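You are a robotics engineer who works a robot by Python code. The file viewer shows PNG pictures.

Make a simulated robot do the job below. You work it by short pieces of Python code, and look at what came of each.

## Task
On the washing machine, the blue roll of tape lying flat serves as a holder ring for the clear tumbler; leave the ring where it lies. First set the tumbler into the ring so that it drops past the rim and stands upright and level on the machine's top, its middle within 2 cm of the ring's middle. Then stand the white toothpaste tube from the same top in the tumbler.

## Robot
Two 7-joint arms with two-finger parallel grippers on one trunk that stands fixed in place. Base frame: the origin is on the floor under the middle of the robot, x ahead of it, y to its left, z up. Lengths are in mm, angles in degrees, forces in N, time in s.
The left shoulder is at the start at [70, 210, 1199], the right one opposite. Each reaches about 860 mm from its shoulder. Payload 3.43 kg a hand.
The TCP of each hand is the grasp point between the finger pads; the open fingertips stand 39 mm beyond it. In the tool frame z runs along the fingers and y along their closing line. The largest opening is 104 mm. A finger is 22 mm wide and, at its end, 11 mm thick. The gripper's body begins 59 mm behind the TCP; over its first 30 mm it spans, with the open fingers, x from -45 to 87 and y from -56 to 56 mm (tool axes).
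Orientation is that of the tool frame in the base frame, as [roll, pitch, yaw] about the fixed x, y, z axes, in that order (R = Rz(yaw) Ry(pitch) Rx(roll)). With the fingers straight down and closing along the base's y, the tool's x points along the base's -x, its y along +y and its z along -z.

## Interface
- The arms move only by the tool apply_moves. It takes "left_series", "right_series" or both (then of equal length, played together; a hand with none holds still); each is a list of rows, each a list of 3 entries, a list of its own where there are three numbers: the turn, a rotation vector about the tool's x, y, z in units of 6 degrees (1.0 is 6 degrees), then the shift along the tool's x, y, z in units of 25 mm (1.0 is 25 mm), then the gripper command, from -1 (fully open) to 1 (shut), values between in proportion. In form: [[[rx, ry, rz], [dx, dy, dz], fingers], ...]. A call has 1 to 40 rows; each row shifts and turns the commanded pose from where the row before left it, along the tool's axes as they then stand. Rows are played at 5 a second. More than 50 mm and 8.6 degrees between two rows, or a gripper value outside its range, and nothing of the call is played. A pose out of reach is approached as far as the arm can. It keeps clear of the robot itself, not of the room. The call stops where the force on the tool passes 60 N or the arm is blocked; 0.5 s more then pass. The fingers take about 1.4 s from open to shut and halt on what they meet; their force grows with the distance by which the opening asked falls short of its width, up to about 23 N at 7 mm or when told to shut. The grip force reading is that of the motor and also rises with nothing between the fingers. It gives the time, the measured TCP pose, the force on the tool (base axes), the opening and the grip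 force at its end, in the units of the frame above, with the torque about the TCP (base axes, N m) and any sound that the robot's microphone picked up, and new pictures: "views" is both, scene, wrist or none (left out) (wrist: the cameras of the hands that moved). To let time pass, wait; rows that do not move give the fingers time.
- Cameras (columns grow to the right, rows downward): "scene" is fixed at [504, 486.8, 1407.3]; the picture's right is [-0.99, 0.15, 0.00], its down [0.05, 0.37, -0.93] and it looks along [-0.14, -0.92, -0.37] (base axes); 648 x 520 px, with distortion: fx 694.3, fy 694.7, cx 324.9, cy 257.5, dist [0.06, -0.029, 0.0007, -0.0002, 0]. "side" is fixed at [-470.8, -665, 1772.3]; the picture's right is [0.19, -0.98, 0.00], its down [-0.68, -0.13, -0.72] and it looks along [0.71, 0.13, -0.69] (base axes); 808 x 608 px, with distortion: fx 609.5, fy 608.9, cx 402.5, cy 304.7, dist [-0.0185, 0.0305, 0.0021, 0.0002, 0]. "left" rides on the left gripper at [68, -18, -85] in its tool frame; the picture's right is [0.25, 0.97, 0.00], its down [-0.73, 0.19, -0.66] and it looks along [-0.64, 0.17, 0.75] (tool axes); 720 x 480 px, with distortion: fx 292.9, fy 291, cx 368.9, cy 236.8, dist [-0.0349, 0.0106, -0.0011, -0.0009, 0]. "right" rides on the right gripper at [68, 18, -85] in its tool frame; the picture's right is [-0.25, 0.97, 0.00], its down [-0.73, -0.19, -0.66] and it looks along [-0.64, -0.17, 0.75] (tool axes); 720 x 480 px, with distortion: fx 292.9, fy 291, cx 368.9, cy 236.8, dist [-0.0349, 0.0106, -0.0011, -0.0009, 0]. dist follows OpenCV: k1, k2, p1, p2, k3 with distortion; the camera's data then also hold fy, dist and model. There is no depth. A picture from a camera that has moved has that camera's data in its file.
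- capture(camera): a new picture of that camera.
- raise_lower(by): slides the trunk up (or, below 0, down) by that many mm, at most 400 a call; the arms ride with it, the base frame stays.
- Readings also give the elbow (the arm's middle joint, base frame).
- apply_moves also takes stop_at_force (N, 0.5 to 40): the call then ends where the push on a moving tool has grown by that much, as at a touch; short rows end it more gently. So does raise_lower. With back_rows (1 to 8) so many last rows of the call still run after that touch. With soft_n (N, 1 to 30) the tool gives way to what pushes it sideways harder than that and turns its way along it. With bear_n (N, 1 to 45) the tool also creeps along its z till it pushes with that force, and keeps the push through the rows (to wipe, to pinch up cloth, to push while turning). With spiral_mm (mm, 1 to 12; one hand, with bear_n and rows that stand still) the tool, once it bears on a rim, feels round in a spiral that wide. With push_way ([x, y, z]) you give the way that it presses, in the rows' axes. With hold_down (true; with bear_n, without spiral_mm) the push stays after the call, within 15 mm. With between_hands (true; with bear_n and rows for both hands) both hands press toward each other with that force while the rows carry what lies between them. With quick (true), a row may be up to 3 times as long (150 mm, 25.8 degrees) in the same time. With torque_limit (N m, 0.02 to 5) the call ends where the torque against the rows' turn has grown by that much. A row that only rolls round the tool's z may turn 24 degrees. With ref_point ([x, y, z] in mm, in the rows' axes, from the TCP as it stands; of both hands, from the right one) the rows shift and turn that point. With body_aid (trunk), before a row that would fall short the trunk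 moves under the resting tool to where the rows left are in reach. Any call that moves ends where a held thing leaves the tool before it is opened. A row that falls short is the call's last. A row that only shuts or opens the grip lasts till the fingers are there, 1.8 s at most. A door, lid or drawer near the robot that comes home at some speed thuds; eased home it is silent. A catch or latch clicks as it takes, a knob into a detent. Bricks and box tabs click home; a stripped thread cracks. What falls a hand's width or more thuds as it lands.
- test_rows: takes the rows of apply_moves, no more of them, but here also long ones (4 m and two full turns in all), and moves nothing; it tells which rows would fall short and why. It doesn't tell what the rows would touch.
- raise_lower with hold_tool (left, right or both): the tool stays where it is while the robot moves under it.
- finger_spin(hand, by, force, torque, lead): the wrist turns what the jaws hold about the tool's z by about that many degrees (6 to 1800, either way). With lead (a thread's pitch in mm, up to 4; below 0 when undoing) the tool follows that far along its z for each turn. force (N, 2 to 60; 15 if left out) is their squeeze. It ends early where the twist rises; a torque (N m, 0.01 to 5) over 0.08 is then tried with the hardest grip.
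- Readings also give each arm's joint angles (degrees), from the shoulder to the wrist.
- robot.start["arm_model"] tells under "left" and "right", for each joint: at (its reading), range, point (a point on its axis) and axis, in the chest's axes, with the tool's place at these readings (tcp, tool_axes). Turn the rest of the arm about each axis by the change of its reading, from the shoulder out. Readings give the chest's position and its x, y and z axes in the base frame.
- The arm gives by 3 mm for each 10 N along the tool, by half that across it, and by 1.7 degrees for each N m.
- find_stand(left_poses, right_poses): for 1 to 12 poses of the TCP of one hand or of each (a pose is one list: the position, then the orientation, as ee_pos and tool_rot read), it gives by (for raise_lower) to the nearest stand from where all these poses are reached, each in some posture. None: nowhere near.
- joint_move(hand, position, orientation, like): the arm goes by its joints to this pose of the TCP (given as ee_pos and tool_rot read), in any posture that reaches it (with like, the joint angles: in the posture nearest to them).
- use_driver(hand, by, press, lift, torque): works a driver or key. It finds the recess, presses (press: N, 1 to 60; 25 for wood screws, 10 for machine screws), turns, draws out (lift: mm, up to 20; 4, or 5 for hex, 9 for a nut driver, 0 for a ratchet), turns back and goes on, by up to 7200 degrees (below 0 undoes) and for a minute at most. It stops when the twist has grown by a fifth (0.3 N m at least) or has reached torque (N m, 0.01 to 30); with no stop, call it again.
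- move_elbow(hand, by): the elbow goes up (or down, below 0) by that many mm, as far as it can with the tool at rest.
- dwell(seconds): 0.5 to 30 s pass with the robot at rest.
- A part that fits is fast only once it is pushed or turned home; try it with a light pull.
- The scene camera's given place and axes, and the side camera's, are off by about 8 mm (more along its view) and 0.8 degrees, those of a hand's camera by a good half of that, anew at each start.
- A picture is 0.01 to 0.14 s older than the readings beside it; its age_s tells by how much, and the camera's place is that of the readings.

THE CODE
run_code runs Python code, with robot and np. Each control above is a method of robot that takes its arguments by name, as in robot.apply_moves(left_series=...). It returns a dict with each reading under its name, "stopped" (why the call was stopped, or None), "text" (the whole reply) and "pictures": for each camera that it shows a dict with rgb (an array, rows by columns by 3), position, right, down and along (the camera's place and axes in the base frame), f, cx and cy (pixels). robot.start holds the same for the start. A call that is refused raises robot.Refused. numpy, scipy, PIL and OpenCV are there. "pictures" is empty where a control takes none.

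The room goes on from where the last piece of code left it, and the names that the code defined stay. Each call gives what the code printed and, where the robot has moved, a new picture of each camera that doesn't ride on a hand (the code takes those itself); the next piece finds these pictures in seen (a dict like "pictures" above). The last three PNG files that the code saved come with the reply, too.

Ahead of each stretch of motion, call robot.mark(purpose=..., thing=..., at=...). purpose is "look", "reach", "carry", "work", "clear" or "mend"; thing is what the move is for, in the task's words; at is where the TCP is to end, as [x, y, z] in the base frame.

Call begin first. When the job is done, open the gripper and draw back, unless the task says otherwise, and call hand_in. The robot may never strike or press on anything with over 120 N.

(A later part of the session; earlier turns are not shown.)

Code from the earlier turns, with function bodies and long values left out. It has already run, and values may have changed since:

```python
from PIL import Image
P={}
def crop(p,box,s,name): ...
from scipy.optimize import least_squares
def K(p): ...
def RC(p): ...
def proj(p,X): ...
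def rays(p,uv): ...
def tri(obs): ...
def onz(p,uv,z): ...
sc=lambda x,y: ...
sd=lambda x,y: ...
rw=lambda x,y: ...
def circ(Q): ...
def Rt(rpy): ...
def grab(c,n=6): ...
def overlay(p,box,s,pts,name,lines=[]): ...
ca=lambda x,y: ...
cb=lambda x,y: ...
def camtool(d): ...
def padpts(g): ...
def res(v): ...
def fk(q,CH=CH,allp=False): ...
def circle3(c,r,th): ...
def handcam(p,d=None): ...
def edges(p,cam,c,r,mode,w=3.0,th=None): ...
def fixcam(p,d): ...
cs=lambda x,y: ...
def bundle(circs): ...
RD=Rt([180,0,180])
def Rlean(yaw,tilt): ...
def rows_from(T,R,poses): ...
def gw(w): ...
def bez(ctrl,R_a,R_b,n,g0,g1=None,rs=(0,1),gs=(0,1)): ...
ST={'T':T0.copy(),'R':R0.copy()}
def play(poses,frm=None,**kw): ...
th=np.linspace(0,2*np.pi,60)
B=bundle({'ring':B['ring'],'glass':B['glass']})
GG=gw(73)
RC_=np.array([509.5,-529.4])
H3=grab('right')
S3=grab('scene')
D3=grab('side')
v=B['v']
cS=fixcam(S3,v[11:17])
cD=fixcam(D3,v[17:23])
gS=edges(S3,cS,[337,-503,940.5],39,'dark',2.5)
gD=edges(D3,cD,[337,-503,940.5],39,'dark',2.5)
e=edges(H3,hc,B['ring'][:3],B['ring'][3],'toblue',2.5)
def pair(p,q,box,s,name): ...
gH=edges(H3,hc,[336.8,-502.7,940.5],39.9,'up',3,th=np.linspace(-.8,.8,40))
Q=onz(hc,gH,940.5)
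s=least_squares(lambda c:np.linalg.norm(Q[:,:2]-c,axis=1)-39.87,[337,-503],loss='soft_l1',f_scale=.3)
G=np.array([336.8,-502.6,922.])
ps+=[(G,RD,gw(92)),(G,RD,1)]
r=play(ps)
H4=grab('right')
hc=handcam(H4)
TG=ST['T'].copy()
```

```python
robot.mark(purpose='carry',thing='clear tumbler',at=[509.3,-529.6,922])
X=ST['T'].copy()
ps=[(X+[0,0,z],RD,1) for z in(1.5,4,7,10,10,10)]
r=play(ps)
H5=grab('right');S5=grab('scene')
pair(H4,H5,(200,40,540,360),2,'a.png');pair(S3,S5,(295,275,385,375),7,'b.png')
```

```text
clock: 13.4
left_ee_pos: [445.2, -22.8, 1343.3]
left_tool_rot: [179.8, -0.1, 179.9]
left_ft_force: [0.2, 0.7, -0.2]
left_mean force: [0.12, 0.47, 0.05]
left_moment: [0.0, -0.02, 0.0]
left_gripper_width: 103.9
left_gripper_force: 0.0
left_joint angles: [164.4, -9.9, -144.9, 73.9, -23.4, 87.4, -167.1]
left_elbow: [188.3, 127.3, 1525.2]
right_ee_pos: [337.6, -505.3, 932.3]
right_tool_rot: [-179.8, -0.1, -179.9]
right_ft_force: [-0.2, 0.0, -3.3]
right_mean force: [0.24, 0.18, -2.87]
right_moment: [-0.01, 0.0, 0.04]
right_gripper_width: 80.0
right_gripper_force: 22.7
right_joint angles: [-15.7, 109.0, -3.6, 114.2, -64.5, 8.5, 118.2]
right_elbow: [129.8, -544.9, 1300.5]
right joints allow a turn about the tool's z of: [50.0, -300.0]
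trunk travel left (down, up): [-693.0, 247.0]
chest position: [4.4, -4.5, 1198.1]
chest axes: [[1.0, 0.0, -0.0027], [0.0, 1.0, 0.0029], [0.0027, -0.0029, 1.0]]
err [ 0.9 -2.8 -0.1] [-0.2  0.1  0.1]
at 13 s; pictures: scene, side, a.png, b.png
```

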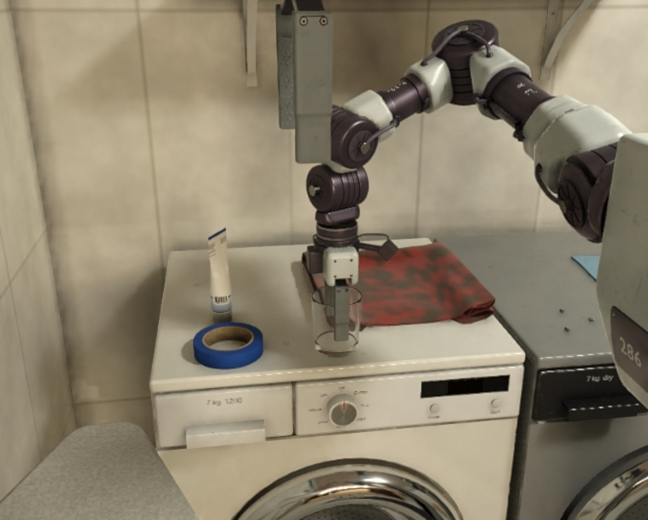

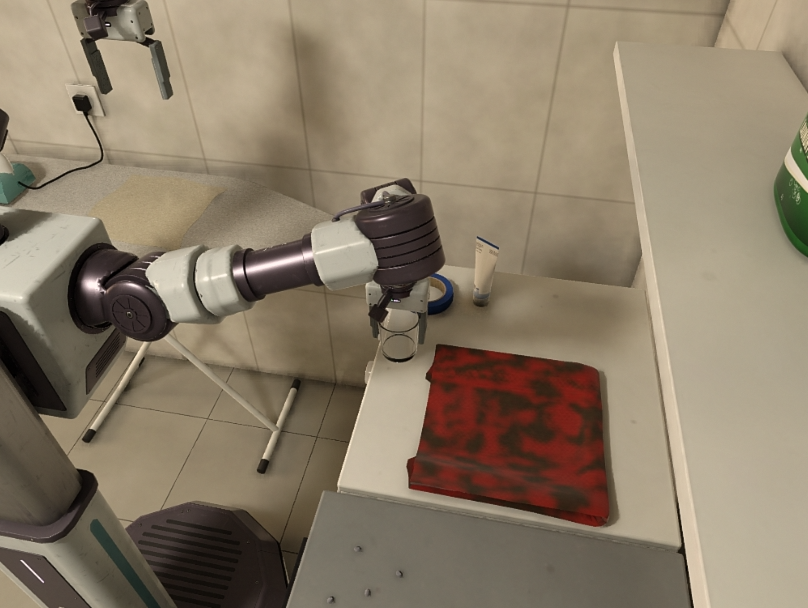

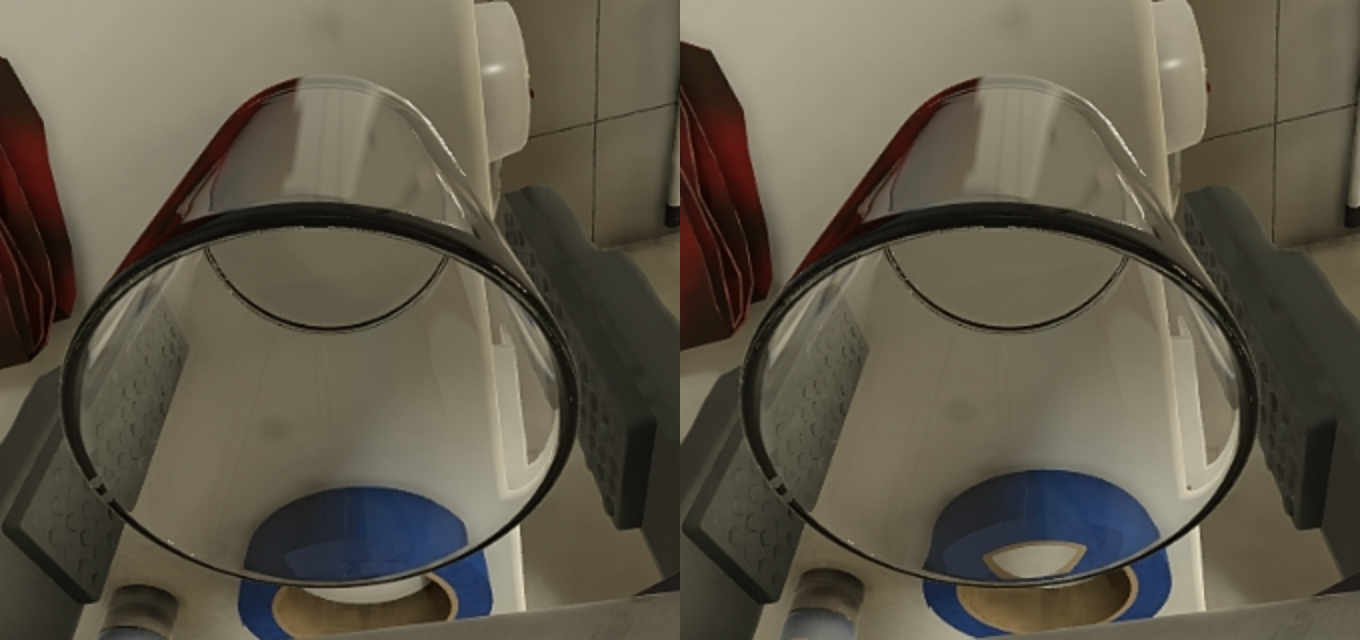

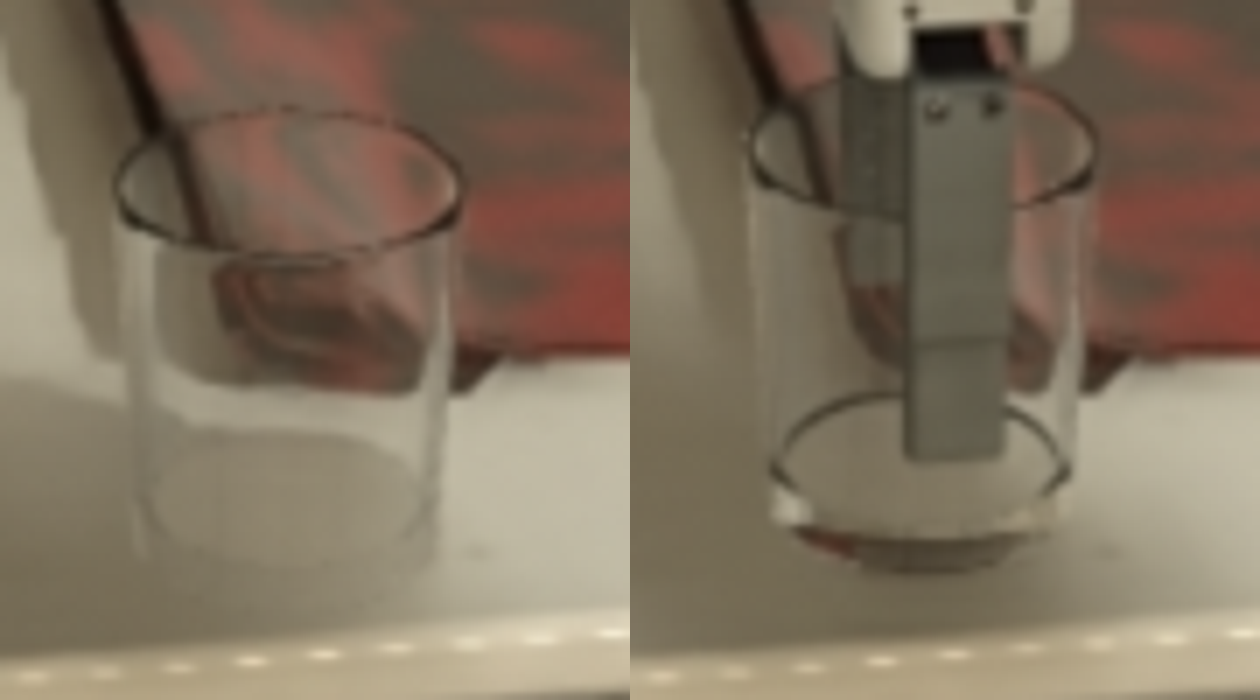

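```python
RC_=np.array([509.2,-529.6])
X=ST['T'].copy()
ps=bez([X,X+[0,0,38],X+[25,-3,36],[*(RC_-[30,-4]),966],[*RC_,959]],ST['R'],RD,22,1)
print(np.array([p[0] for p in ps])[::2])
r=play(ps+[ps[-1]]*2)
H6=grab('right');hc=handcam(H6);S6=grab('scene');D6=grab('side')
overlay(H6,(180,40,560,360),3,[],'a.png',[proj(hc,circle3(B['ring'][:3],r_,th)) for r_ in(41.5,55)])
overlay(S6,(180,210,300,380),6,[],'b.png')
overlay(D6,(380,220,510,330),7,[],'c.png')
```

```text
[[ 337.68 -505.31  935.6 ]
 [ 339.61 -505.56  946.  ]
 [ 349.7  -506.91  957.35]
 [ 368.26 -509.5   963.11]
 [ 390.56 -512.66  965.28]
 [ 414.48 -516.08  965.71]
 [ 438.4  -519.52  965.19]
 [ 460.78 -522.74  964.12]
 [ 480.23 -525.53  962.74]
 [ 495.58 -527.72  961.2 ]
 [ 505.99 -529.17  959.66]]
clock: 18.6
left_ee_pos: [445.6, -22.5, 1343.2]
left_tool_rot: [179.8, -0.1, 179.9]
left_ft_force: [0.1, 0.5, 0.8]
left_mean force: [0.11, -0.21, -0.03]
left_moment: [0.0, -0.02, -0.01]
left_gripper_width: 103.9
left_gripper_force: 0.1
left_joint angles: [164.6, -9.9, -144.8, 74.1, -23.5, 87.4, -167.1]
left_elbow: [187.6, 131.9, 1526.6]
right_ee_pos: [509.5, -526.9, 958.5]
right_tool_rot: [-179.9, 0.1, -180.0]
right_ft_force: [0.1, -0.8, -2.4]
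right_mean force: [-0.03, -0.21, -2.45]
right_moment: [-0.03, -0.01, 0.0]
right_gripper_width: 80.0
right_gripper_force: 23.0
right_joint angles: [-53.2, 132.7, 16.9, 75.7, -51.4, 33.1, 114.3]
right_elbow: [284.1, -464.8, 1321.2]
right joints allow a turn about the tool's z of: [70.0, -310.0]
trunk travel left (down, up): [-693.0, 247.0]
chest position: [4.7, -2.4, 1197.6]
chest axes: [[1.0, 0.0, -0.0038], [0.0, 1.0, 0.0026], [0.0038, -0.0026, 1.0]]
err [ 0.3  2.7 -0.5] [-0.1 -0.1 -0. ]
at 19 s; pictures: scene, side, a.png, b.png, c.png
```

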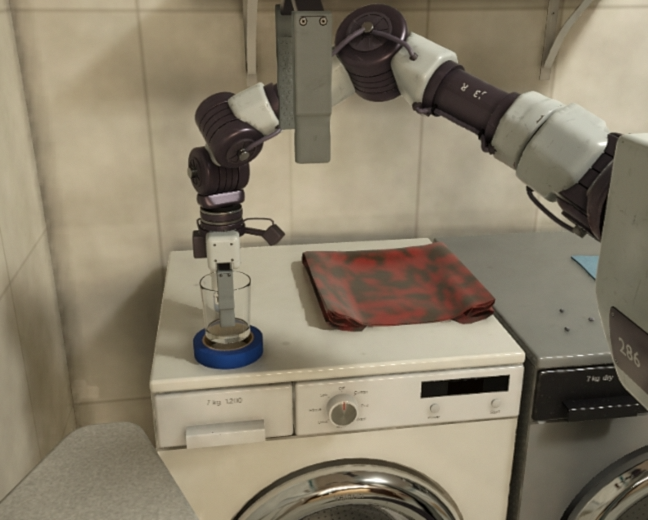

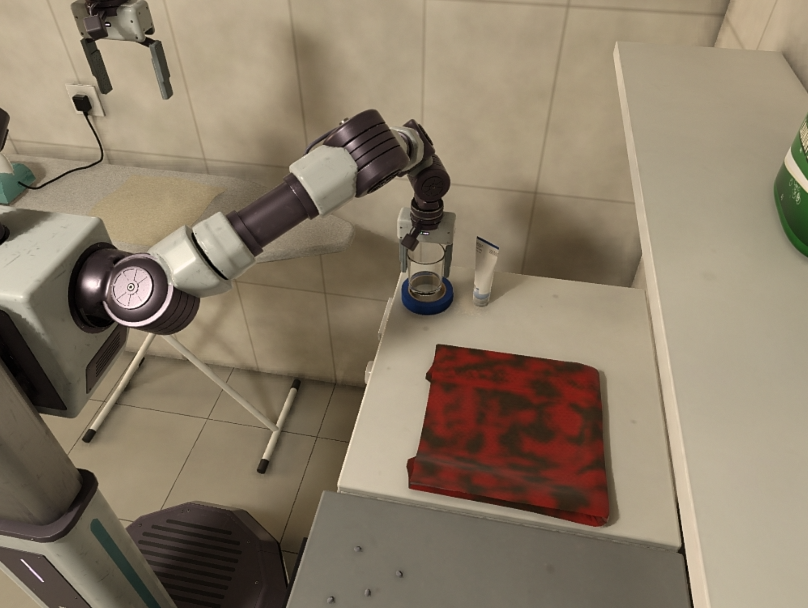

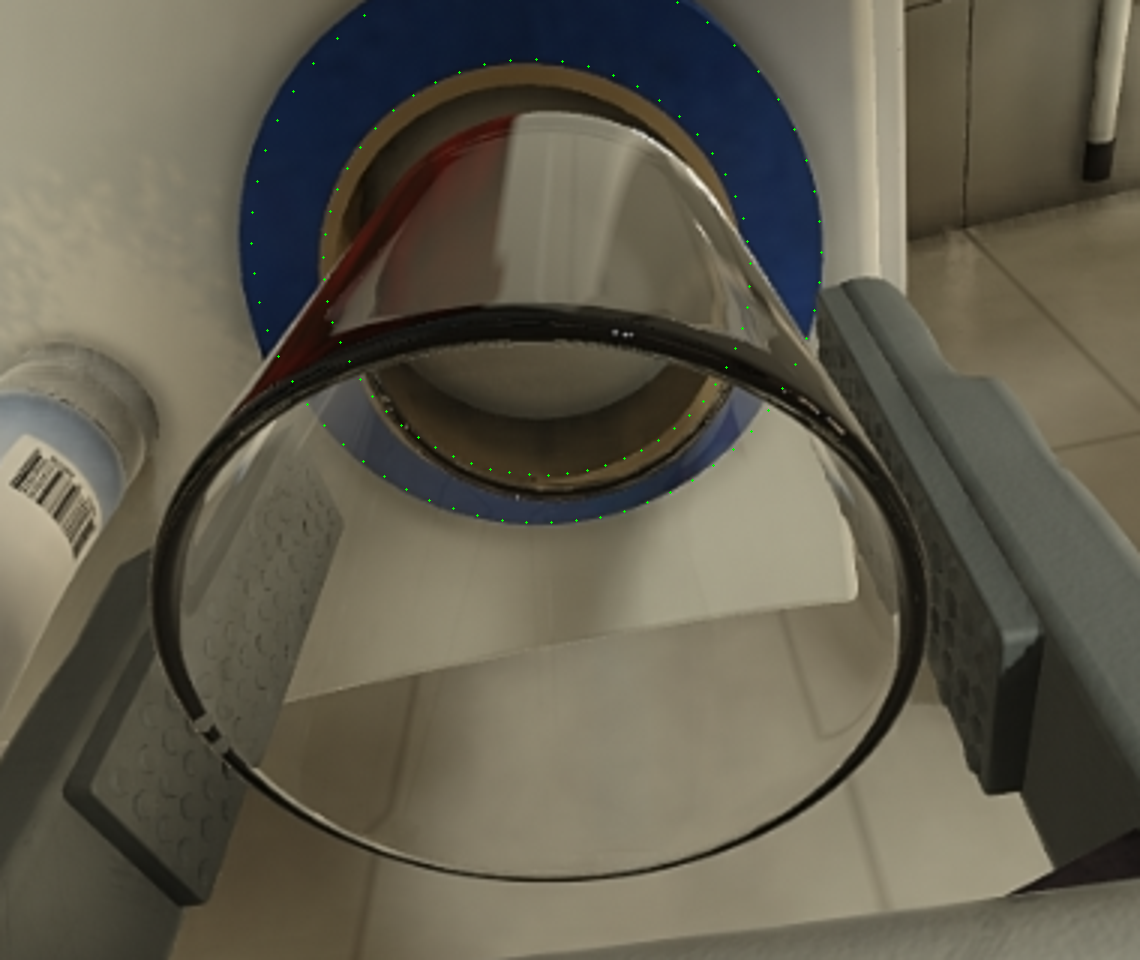

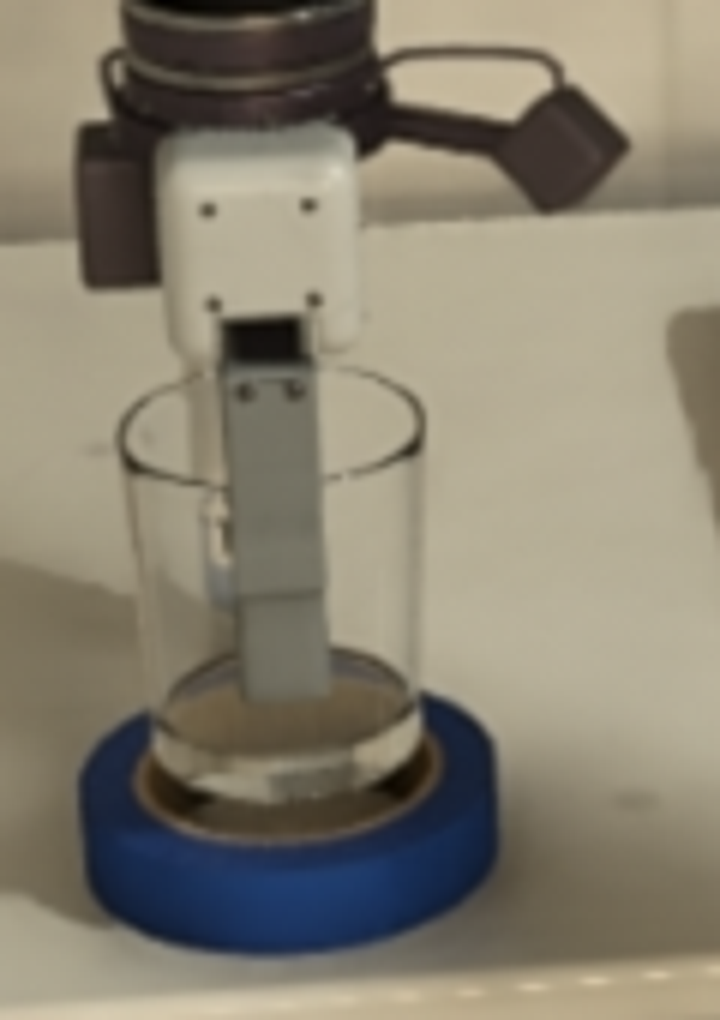

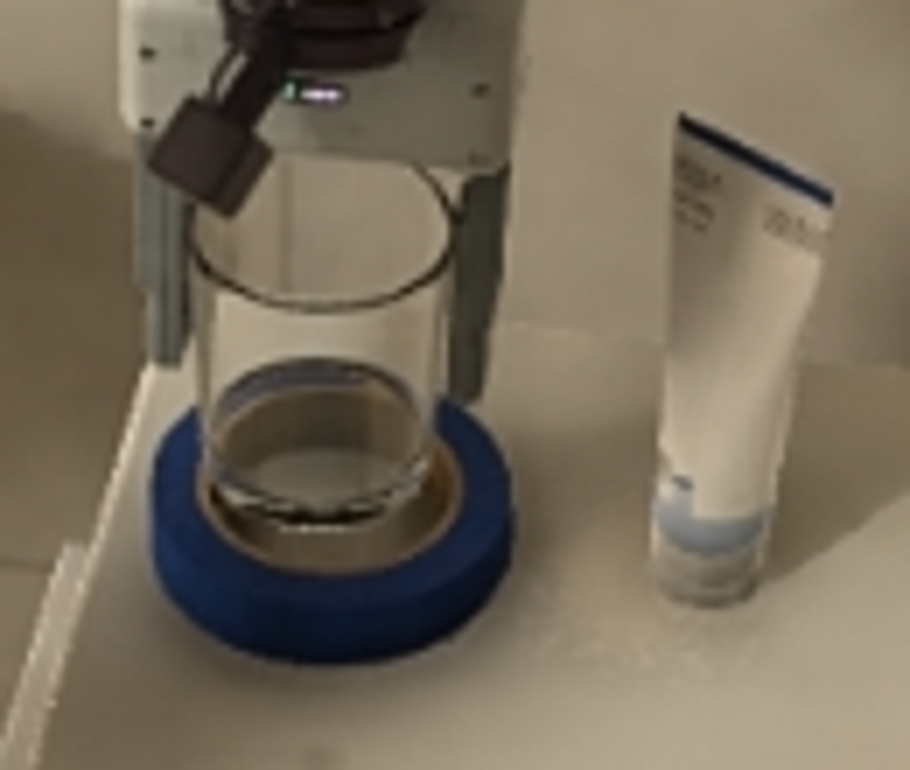

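```python
def fitc(Q,r,c0):
    s=least_squares(lambda c:np.linalg.norm(Q[:,:2]-c,axis=1)-r,c0,loss='soft_l1',f_scale=.3);return s.x,round(float(np.std(s.fun)),2)
tn=np.radians(np.linspace(110,250,40))
e=edges(H6,hc,B['ring'][:3]+[0,-.7,0],41.3,'toblue',3,th=tn);Q=onz(hc,e,873.1);print('ring',circ(Q),fitc(Q,41.2,RC_))
zb=848.5+ST['T'][2]-TG[2]
cc=lambda x,y:(180+(x+.5)/3-.5,40+(y+.5)/3-.5)
Q=onz(hc,[cc(*q) for q in[(425,157),(470,127),(515,114),(555,111),(600,116),(640,130),(680,156)]],zb+1);print('base',circ(Q),fitc(Q,33.6,RC_))
e=edges(H6,hc,[*ST['T'][:2]+[0,.8],zb+92],39,'dark',6);Q=onz(hc,e,zb+92);print('rim',circ(Q))
h4=handcam(H4)
for hb in(8,10,12,14):
    Q=onz(h4,[cc(*q) for q in[(372,378),(410,440),(480,483),(550,493),(620,482),(690,440),(728,390)]],848.5+hb);print(hb,circ(Q),TG)
print(ST['T'])
```

```text
ring [ 509.5 -530.7   82.8    0. ] (array([ 509.3 , -530.71]), 0.07)
base [ 509.5 -525.9   71.2    0.1] (array([ 507.42, -525.38]), 0.19)
rim [ 510.  -526.8   79.3    0.3]
8 [ 338.1 -501.7   69.3    0.3] [ 336.7 -502.5  922.4]
10 [ 337.2 -501.5   68.4    0.3] [ 336.7 -502.5  922.4]
12 [ 336.3 -501.2   67.5    0.3] [ 336.7 -502.5  922.4]
14 [ 335.5 -501.    66.5    0.3] [ 336.7 -502.5  922.4]
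[ 509.5 -526.9  958.5]
at 19 s; pictures: none, as the robot has not moved
```

```python
X=ST['T'].copy();E=X+[0,-4.6,-6]
r=play(bez([X,X+[0,-4,-2],E],ST['R'],RD,4,1))
def align():
    H=grab('right',4);hc=handcam(H)
    e=edges(H,hc,[509.4,-530.7,873.1],41.3,'toblue',4,th=np.radians(np.linspace(125,235,40)));Q=onz(hc,e,873.1);a=fitc(Q,41.35,RC_);print('ring',circ(Q),a)
    zb=848.5+ST['T'][2]-TG[2]
    Q=onz(hc,[cc(*q) for q in[(425,157),(470,127),(515,114),(555,111),(600,116),(640,130),(680,156)]],zb+1);b=fitc(Q,35.3,RC_);print('base',b,'need',a[0]-b[0])
    overlay(H,(180,40,560,360),3,[],'a.png');return H
H7=align()
```

```text
clock: 19.7
left_ee_pos: [445.5, -22.6, 1343.2]
left_tool_rot: [179.8, -0.1, 179.9]
left_ft_force: [-0.1, -0.5, 0.2]
left_moment: [0.03, -0.02, -0.01]
left_gripper_width: 103.9
left_gripper_force: 0.0
left_joint angles: [164.6, -9.9, -144.8, 74.1, -23.5, 87.4, -167.1]
left_elbow: [187.6, 131.9, 1526.6]
right_ee_pos: [508.9, -532.5, 951.9]
right_tool_rot: [-180.0, 0.0, -180.0]
right_ft_force: [-0.2, 0.2, -2.6]
right_moment: [0.01, 0.03, 0.0]
right_gripper_width: 80.0
right_gripper_force: 23.0
right_joint angles: [-54.5, 132.5, 16.8, 74.4, -50.7, 33.4, 113.8]
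right_elbow: [287.4, -463.4, 1318.7]
right joints allow a turn about the tool's z of: [70.0, -310.0]
trunk travel left (down, up): [-693.0, 247.0]
chest position: [4.6, -2.4, 1197.5]
chest axes: [[1.0, 0.0, -0.0038], [0.0, 1.0, 0.0026], [0.0038, -0.0026, 1.0]]
err [-0.6 -1.  -0.6] [-0.  0.  0.]
ring [ 510.4 -529.5   83.1    0. ] (array([ 510.18, -529.5 ]), 0.06)
base (array([ 509.45, -529.32]), 0.08) need [ 0.72 -0.18]
at 20 s; pictures: scene, side, a.png
```

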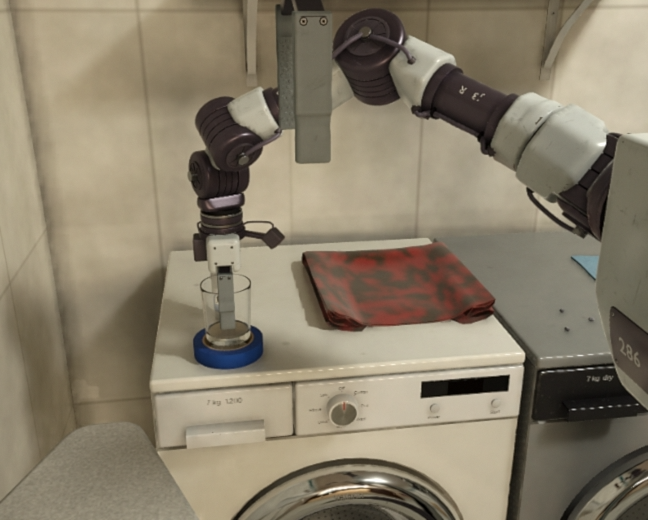

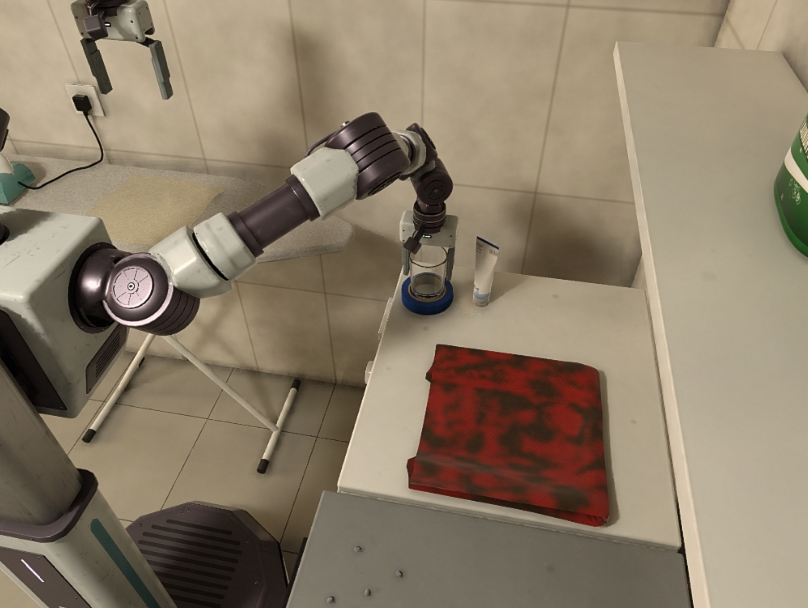

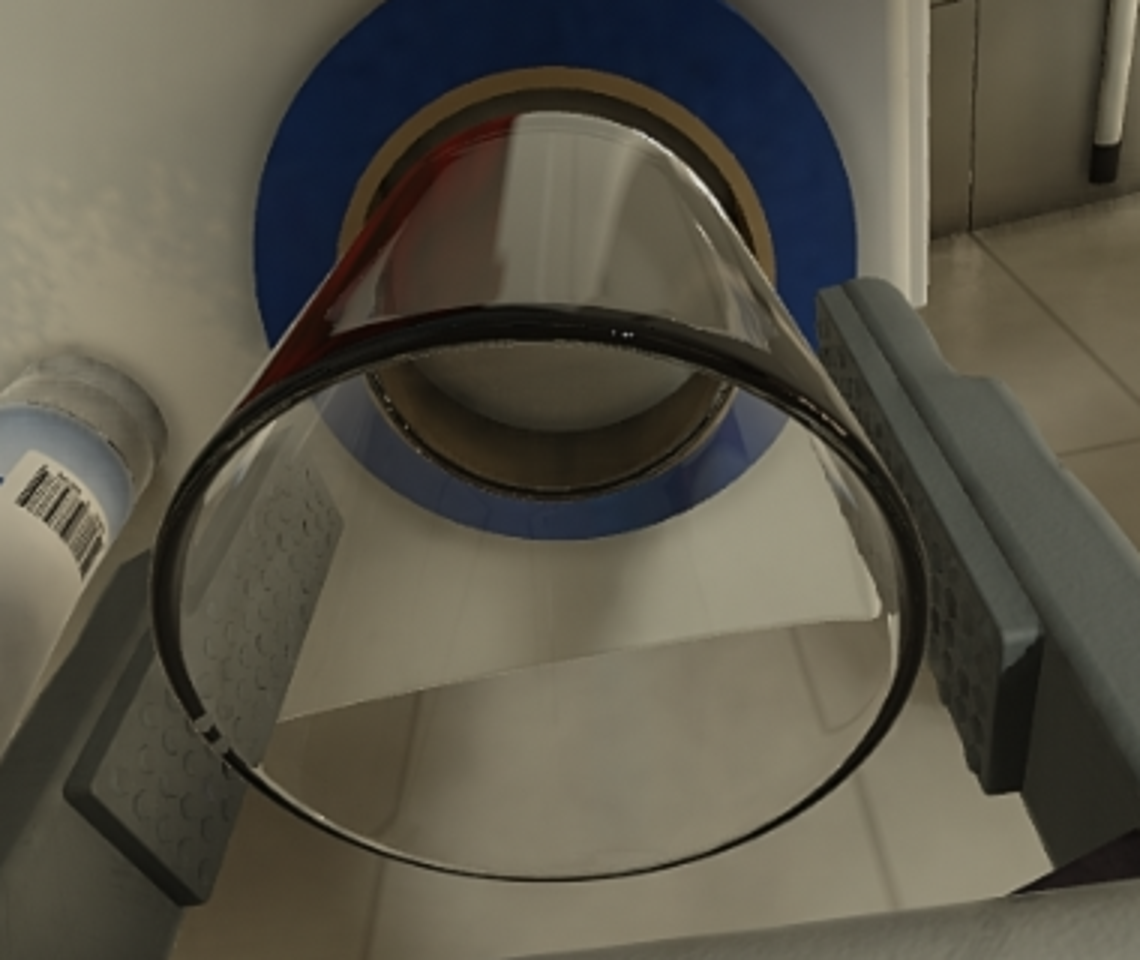

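```python
X=ST['T'].copy()
zs=[949,946,943,939,935,931,928,926,924.5,923.3,922.2,921.2,920.2,919.2]
r=play([(np.array([X[0]+.5,X[1],z]),RD,1) for z in zs],stop_at_force=3.0)
H8=grab('right',4);S8=grab('scene');D8=grab('side')
overlay(H8,(180,20,560,360),3,[],'a.png')
pair(P['scene'],S8,(180,250,280,380),6,'b.png')
pair(P['side'],D8,(385,235,470,325),7,'c.png')
```

```text
clock: 23.1
left_ee_pos: [445.7, -22.5, 1343.0]
left_tool_rot: [179.8, -0.1, 179.9]
left_ft_force: [-0.3, -0.5, 0.5]
left_moment: [-0.02, -0.04, 0.01]
left_gripper_width: 103.9
left_gripper_force: 0.1
left_joint angles: [164.6, -9.9, -144.8, 74.1, -23.4, 87.4, -167.1]
left_elbow: [187.6, 131.9, 1526.6]
right_ee_pos: [509.6, -531.1, 921.1]
right_tool_rot: [179.9, -0.1, 180.0]
right_ft_force: [0.6, -0.9, -1.5]
right_moment: [0.05, -0.02, 0.0]
right_gripper_width: 80.0
right_gripper_force: 23.1
right_joint angles: [-58.9, 132.0, 18.1, 73.7, -47.9, 31.7, 114.8]
right_elbow: [291.8, -464.7, 1300.6]
right joints allow a turn about the tool's z of: [60.0, -310.0]
trunk travel left (down, up): [-693.0, 247.0]
chest position: [4.5, -2.3, 1197.5]
chest axes: [[1.0, 0.0, -0.0037], [0.0, 1.0, 0.0025], [0.0037, -0.0025, 1.0]]
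stopped in row 14 (right hand): the force on the tool changed by as much as was asked; the commanded pose now lies on the row's line, as far along as the tool got
err [0.2 1.4 1.9] [ 0.1  0.1 -0. ]
at 23 s; pictures: scene, side, a.png, b.png, c.png
```

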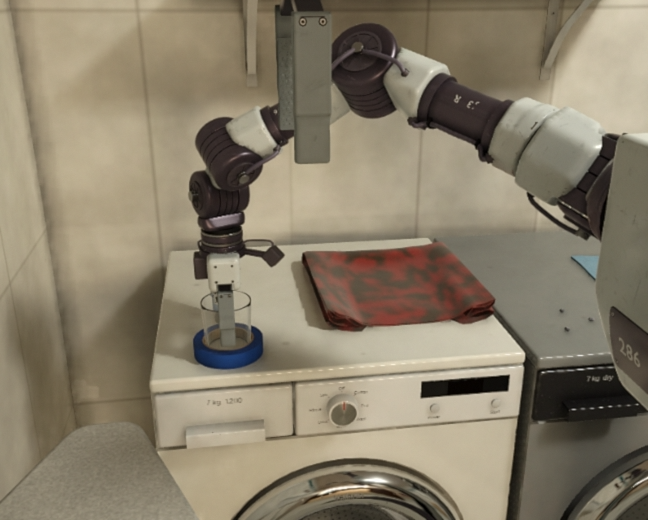

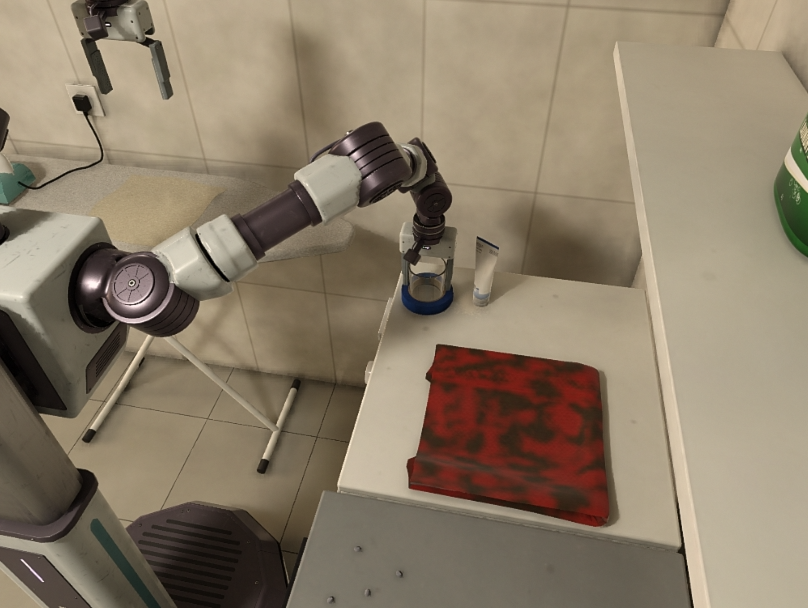

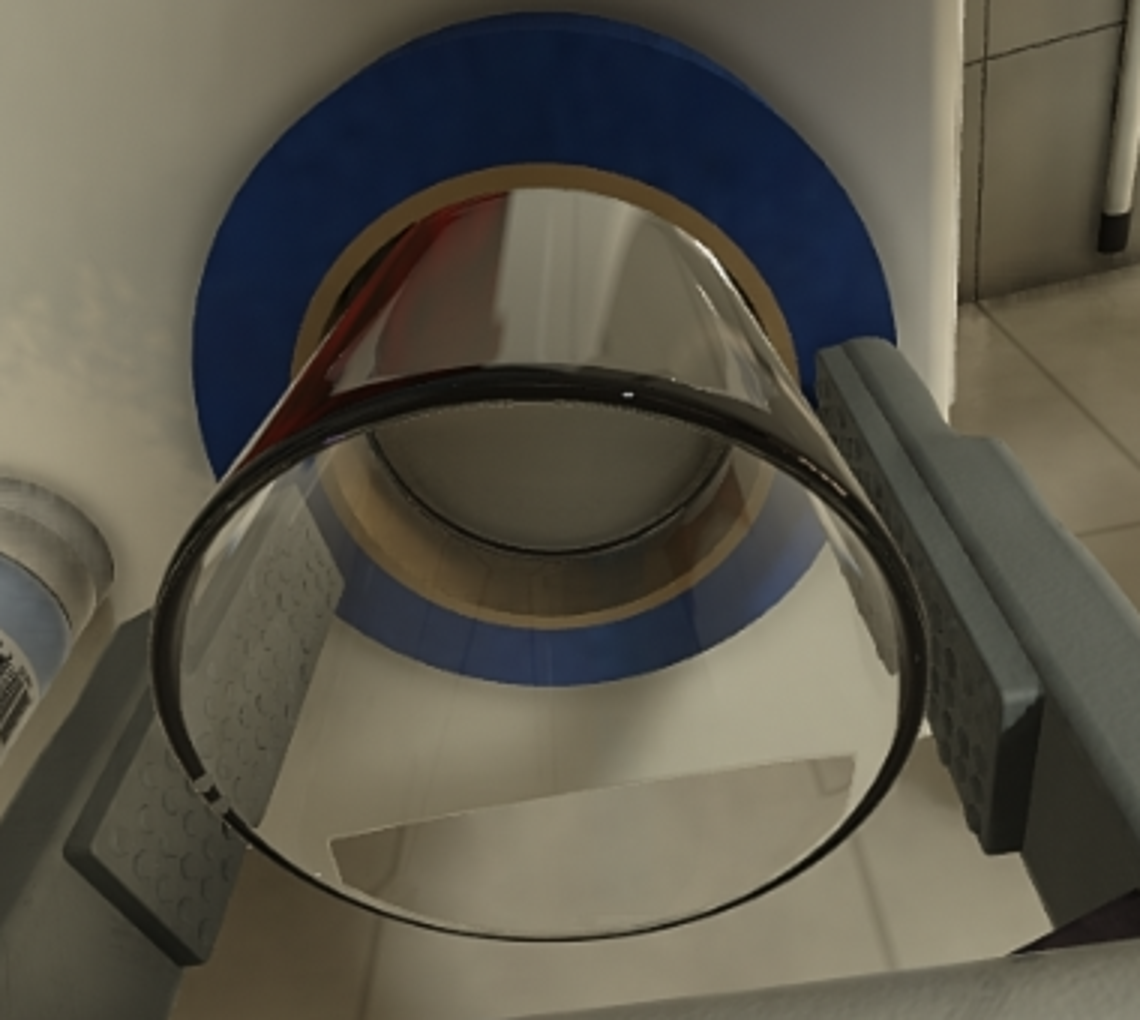

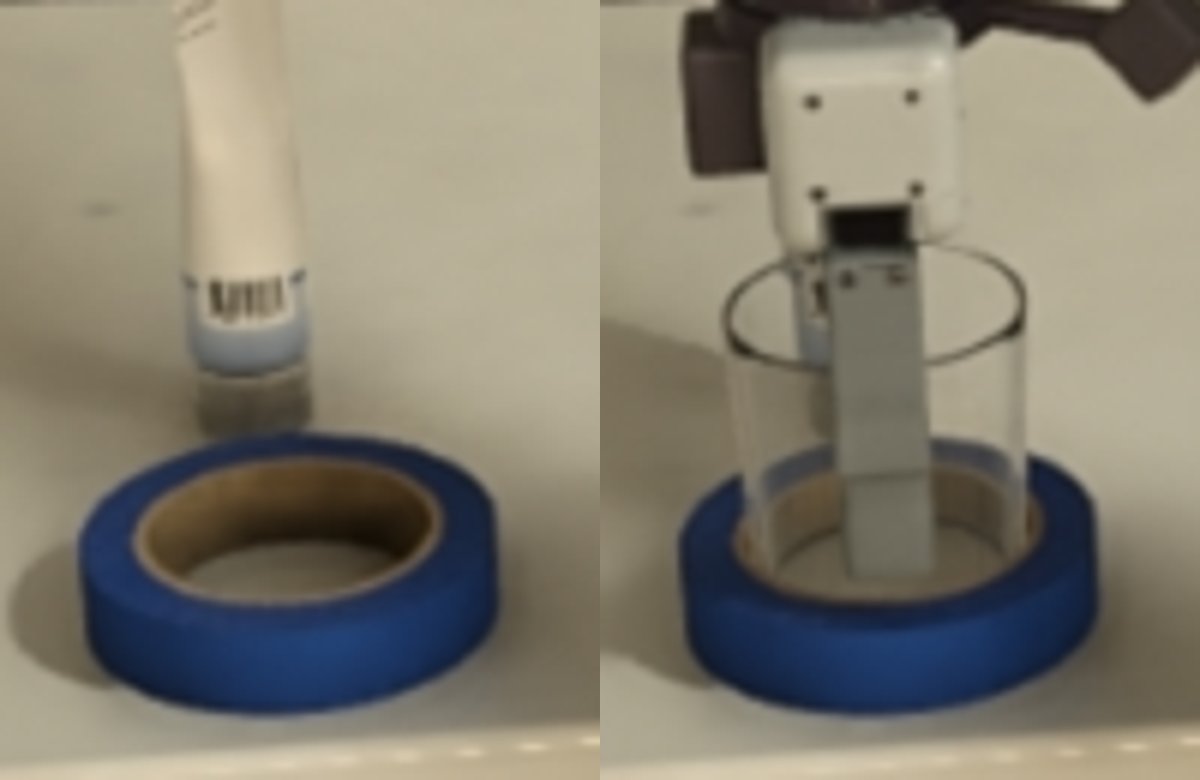

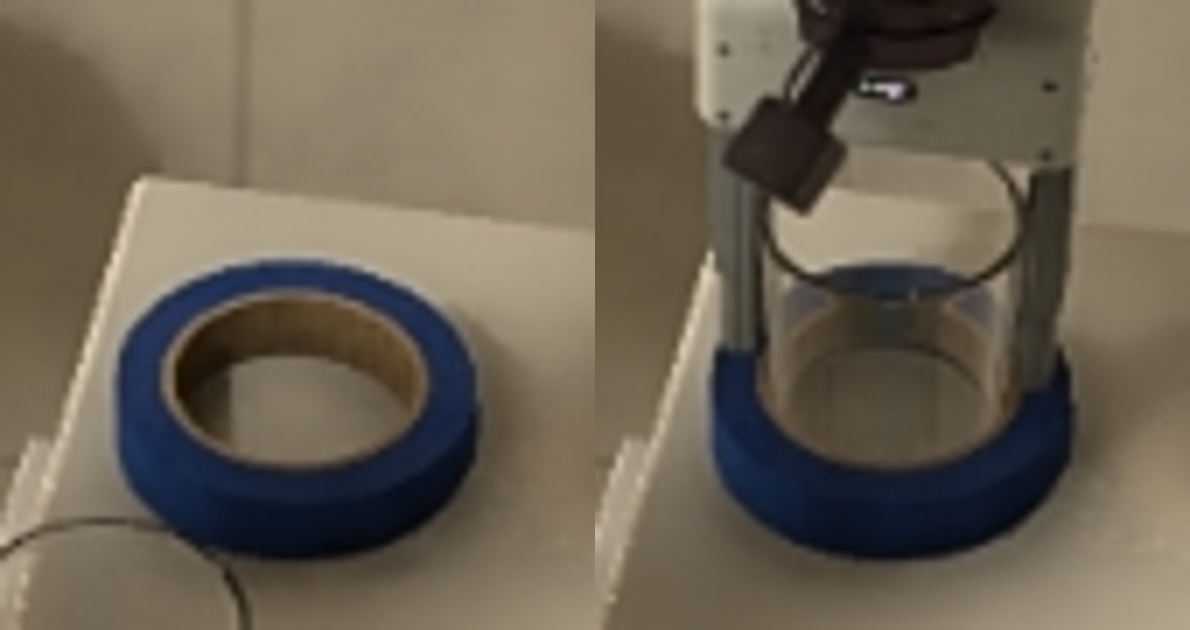

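```python
from scipy.spatial import cKDTree
TA,TB=B['tubeA'],B['tubeB'];TC=(TA+TB)/2;dd=(TA-TB);yawT=np.degrees(np.arctan2(dd[1],dd[0]))-90;print(TC,yawT,np.linalg.norm(dd))
RT=Rlean(yawT,40)
GL=np.array([509.7,-530.0])
def box(x,y,z,s=3): 
    f=lambda a:np.linspace(a[0],a[1],max(2,int(abs(a[1]-a[0])/s)+1))
    return np.stack(np.meshgrid(f(x),f(y),f(z)),-1).reshape(-1,3)
def handpts(g):
    h=(1-g)*26
    return np.vstack([box((-11,11),(s*h,s*(h+17)),(-59,39)) for s in(1,-1)]+[box((-45,45),(-56,56),(-130,-59),6),box((45,95),(0,40),(-120,-59),6)])
ey=RT[:,1];en=np.array([ey[1],-ey[0],0])
def tubepts(c,z0):
    o=[]
    for h in np.linspace(0,163,60):
        u=np.clip((h-25)/138,0,1);a=18+9.7*u;b=18*(1-u**2)+1
        o.append(np.array([c[0],c[1],z0+h])+np.outer(a*np.cos(th),ey)+np.outer(b*np.sin(th),en))
    return np.vstack(o)
glasspts=np.vstack([circle3([*GL,z],35+5*(z-848.5)/92,np.linspace(0,6.28,120)) for z in np.linspace(848.5,940.5,40)])
kt,kg=cKDTree(tubepts(TC,848.5)),cKDTree(glasspts)
def clear(ps):
    for X,Q,g in ps:
        W=X+handpts(g)@Q.T;print(X.round(),'tube %.0f glass %.0f'%(kt.query(W)[0].min(),kg.query(W)[0].min()))
GT=np.array([TC[0],TC[1],968])-15*RT[:,2];PRE=GT-62*RT[:,2]
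X=ST['T'].copy()
ps=bez([X,X+[0,0,70],X+[0,0,105],X+[-10,-5,120],PRE+[-12,22,16],PRE],ST['R'],RT,18,gw(98),gw(88),rs=(.33,1),gs=(.5,.9))
clear(ps);clear(bez([PRE,GT],RT,RT,5,gw(88)))
rows=rows_from(X,ST['R'],ps);print(max(np.linalg.norm(q[0])*6 for q in rows),max(np.linalg.norm(q[1])*25 for q in rows))
PL=GT+[*(GL-TC[:2]),11]
print(robot.test_rows(right_series=rows_from(X,ST['R'],ps+[(GT,RT,0),(GT+[0,0,112],RT,0),(PL+[0,0,101],RT,0),(PL,RT,0),(PL-100*RT[:,2],RT,0)]))['text'])
```

```text
[ 518.27 -649.15 1011.41] -32.754231123291525 55.2255187617386
[ 510. -531.  925.] tube 31 glass 8
[ 510. -531.  932.] tube 31 glass 8
[ 510. -531.  940.] tube 31 glass 8
[ 510. -531.  950.] tube 31 glass 8
[ 509. -531.  961.] tube 31 glass 8
[ 509. -532.  974.] tube 31 glass 8
[ 508. -533.  988.] tube 30 glass 11
[ 506. -535. 1003.] tube 27 glass 22
[ 503. -540. 1016.] tube 25 glass 33
[ 497. -549. 1027.] tube 25 glass 43
[ 491. -560. 1033.] tube 26 glass 50
[ 485. -573. 1036.] tube 27 glass 59
[ 480. -585. 1036.] tube 27 glass 58
[ 477. -596. 1036.] tube 27 glass 55
[ 475. -605. 1034.] tube 25 glass 54
[ 475. -613. 1032.] tube 24 glass 52
[ 475. -619. 1029.] tube 23 glass 51
[ 477. -622. 1027.] tube 23 glass 51
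[ 481. -625. 1021.] tube 20 glass 46
[ 489. -630. 1010.] tube 18 glass 40
[ 498. -636.  997.] tube 18 glass 38
[ 506. -641.  986.] tube 18 glass 38
[ 510. -644.  979.] tube 18 glass 38
5.937580756246827 14.942987478880035
every row is in reach
at 23 s; pictures: scene, side
```

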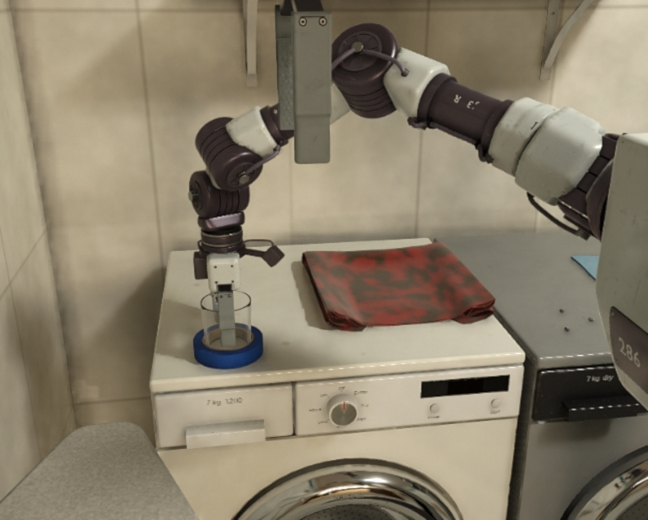

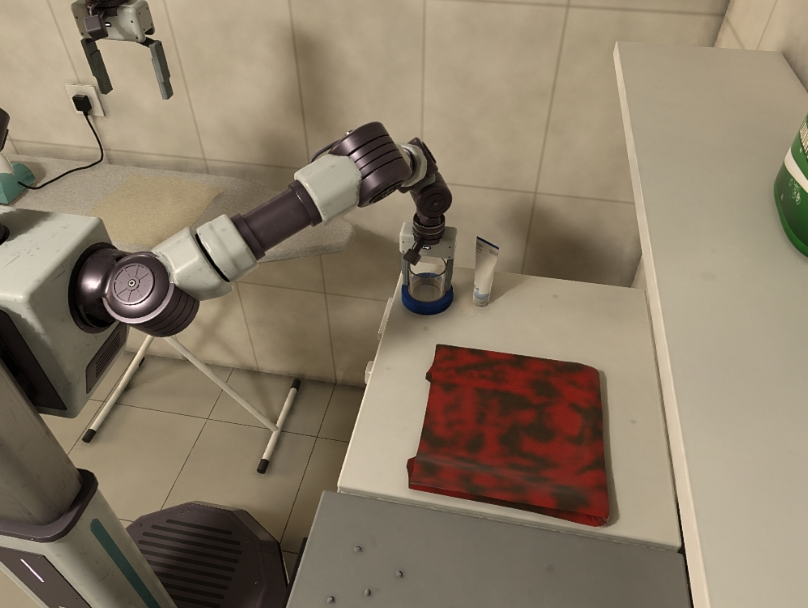

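```python
robot.mark(purpose='clear',thing='clear tumbler',at=X.tolist())
r=play([(X,ST['R'],gw(98))])
assert r['right_gripper_width']>93
robot.mark(purpose='reach',thing='white toothpaste tube',at=GT.tolist())
r=play(ps)
H9=grab('right');hc=handcam(H9);S9=grab('scene');D9=grab('side')
overlay(H9,(0,0,720,480),2,proj(hc,[TA,TB]),'a.png',[proj(hc,circle3([*TC[:2],848.5],16.5,th)),proj(hc,circle3([*GL,940.5],39,th))])
pair(P['scene'],S9,(180,210,280,380),6,'b.png')
```

```text
clock: 23.9
left_ee_pos: [445.5, -22.4, 1343.3]
left_tool_rot: [179.8, -0.1, 179.9]
left_ft_force: [0.2, 0.3, -0.5]
left_mean force: [-0.09, -0.19, 0.07]
left_moment: [0.02, 0.03, -0.01]
left_gripper_width: 103.9
left_gripper_force: 0.0
left_joint angles: [164.6, -9.9, -144.8, 74.1, -23.4, 87.4, -167.1]
left_elbow: [187.6, 131.9, 1526.6]
right_ee_pos: [508.8, -532.6, 921.6]
right_tool_rot: [179.8, -0.1, 180.0]
right_ft_force: [-0.4, 0.8, 0.0]
right_mean force: [0.13, -0.22, -0.32]
right_moment: [-0.05, -0.03, -0.01]
right_gripper_width: 98.4
right_gripper_force: 0.0
right_joint angles: [-58.9, 131.9, 18.1, 73.5, -47.8, 31.8, 114.7]
right_elbow: [292.8, -466.8, 1299.7]
right joints allow a turn about the tool's z of: [60.0, -310.0]
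trunk travel left (down, up): [-693.0, 247.0]
chest position: [4.4, -2.1, 1197.6]
chest axes: [[1.0, 0.0, -0.0036], [0.0, 1.0, 0.0024], [0.0036, -0.0024, 1.0]]
err [-0.8 -1.5  0.5] [ 0.1 -0.  -0. ]
clock: 28.7
left_ee_pos: [445.2, -22.5, 1343.3]
left_tool_rot: [179.8, -0.1, 179.9]
left_ft_force: [-0.2, 0.3, -0.4]
left_moment: [0.01, 0.0, 0.03]
left_gripper_width: 103.9
left_gripper_force: 0.1
left_joint angles: [164.4, -9.9, -145.0, 74.0, -23.4, 87.4, -167.1]
left_elbow: [188.0, 131.8, 1523.9]
right_ee_pos: [476.6, -620.6, 1027.3]
right_tool_rot: [-180.0, 39.8, 147.3]
right_ft_force: [-0.1, -0.4, -0.6]
right_moment: [0.01, -0.03, 0.01]
right_gripper_width: 88.9
right_gripper_force: 0.1
right_joint angles: [-2.2, 98.6, 2.2, 101.1, -59.1, -19.4, 131.2]
right_elbow: [103.4, -557.7, 1250.1]
right joints allow a turn about the tool's z of: [40.0, -330.0]
trunk travel left (down, up): [-693.0, 247.0]
chest position: [3.7, -4.4, 1198.0]
chest axes: [[1.0, 0.0, -0.0026], [0.0, 1.0, 0.0028], [0.0026, -0.0028, 1.0]]
err [-0.05  1.77  0.31] [0.11 0.17 0.05]
at 29 s; pictures: scene, side, a.png, b.png
```

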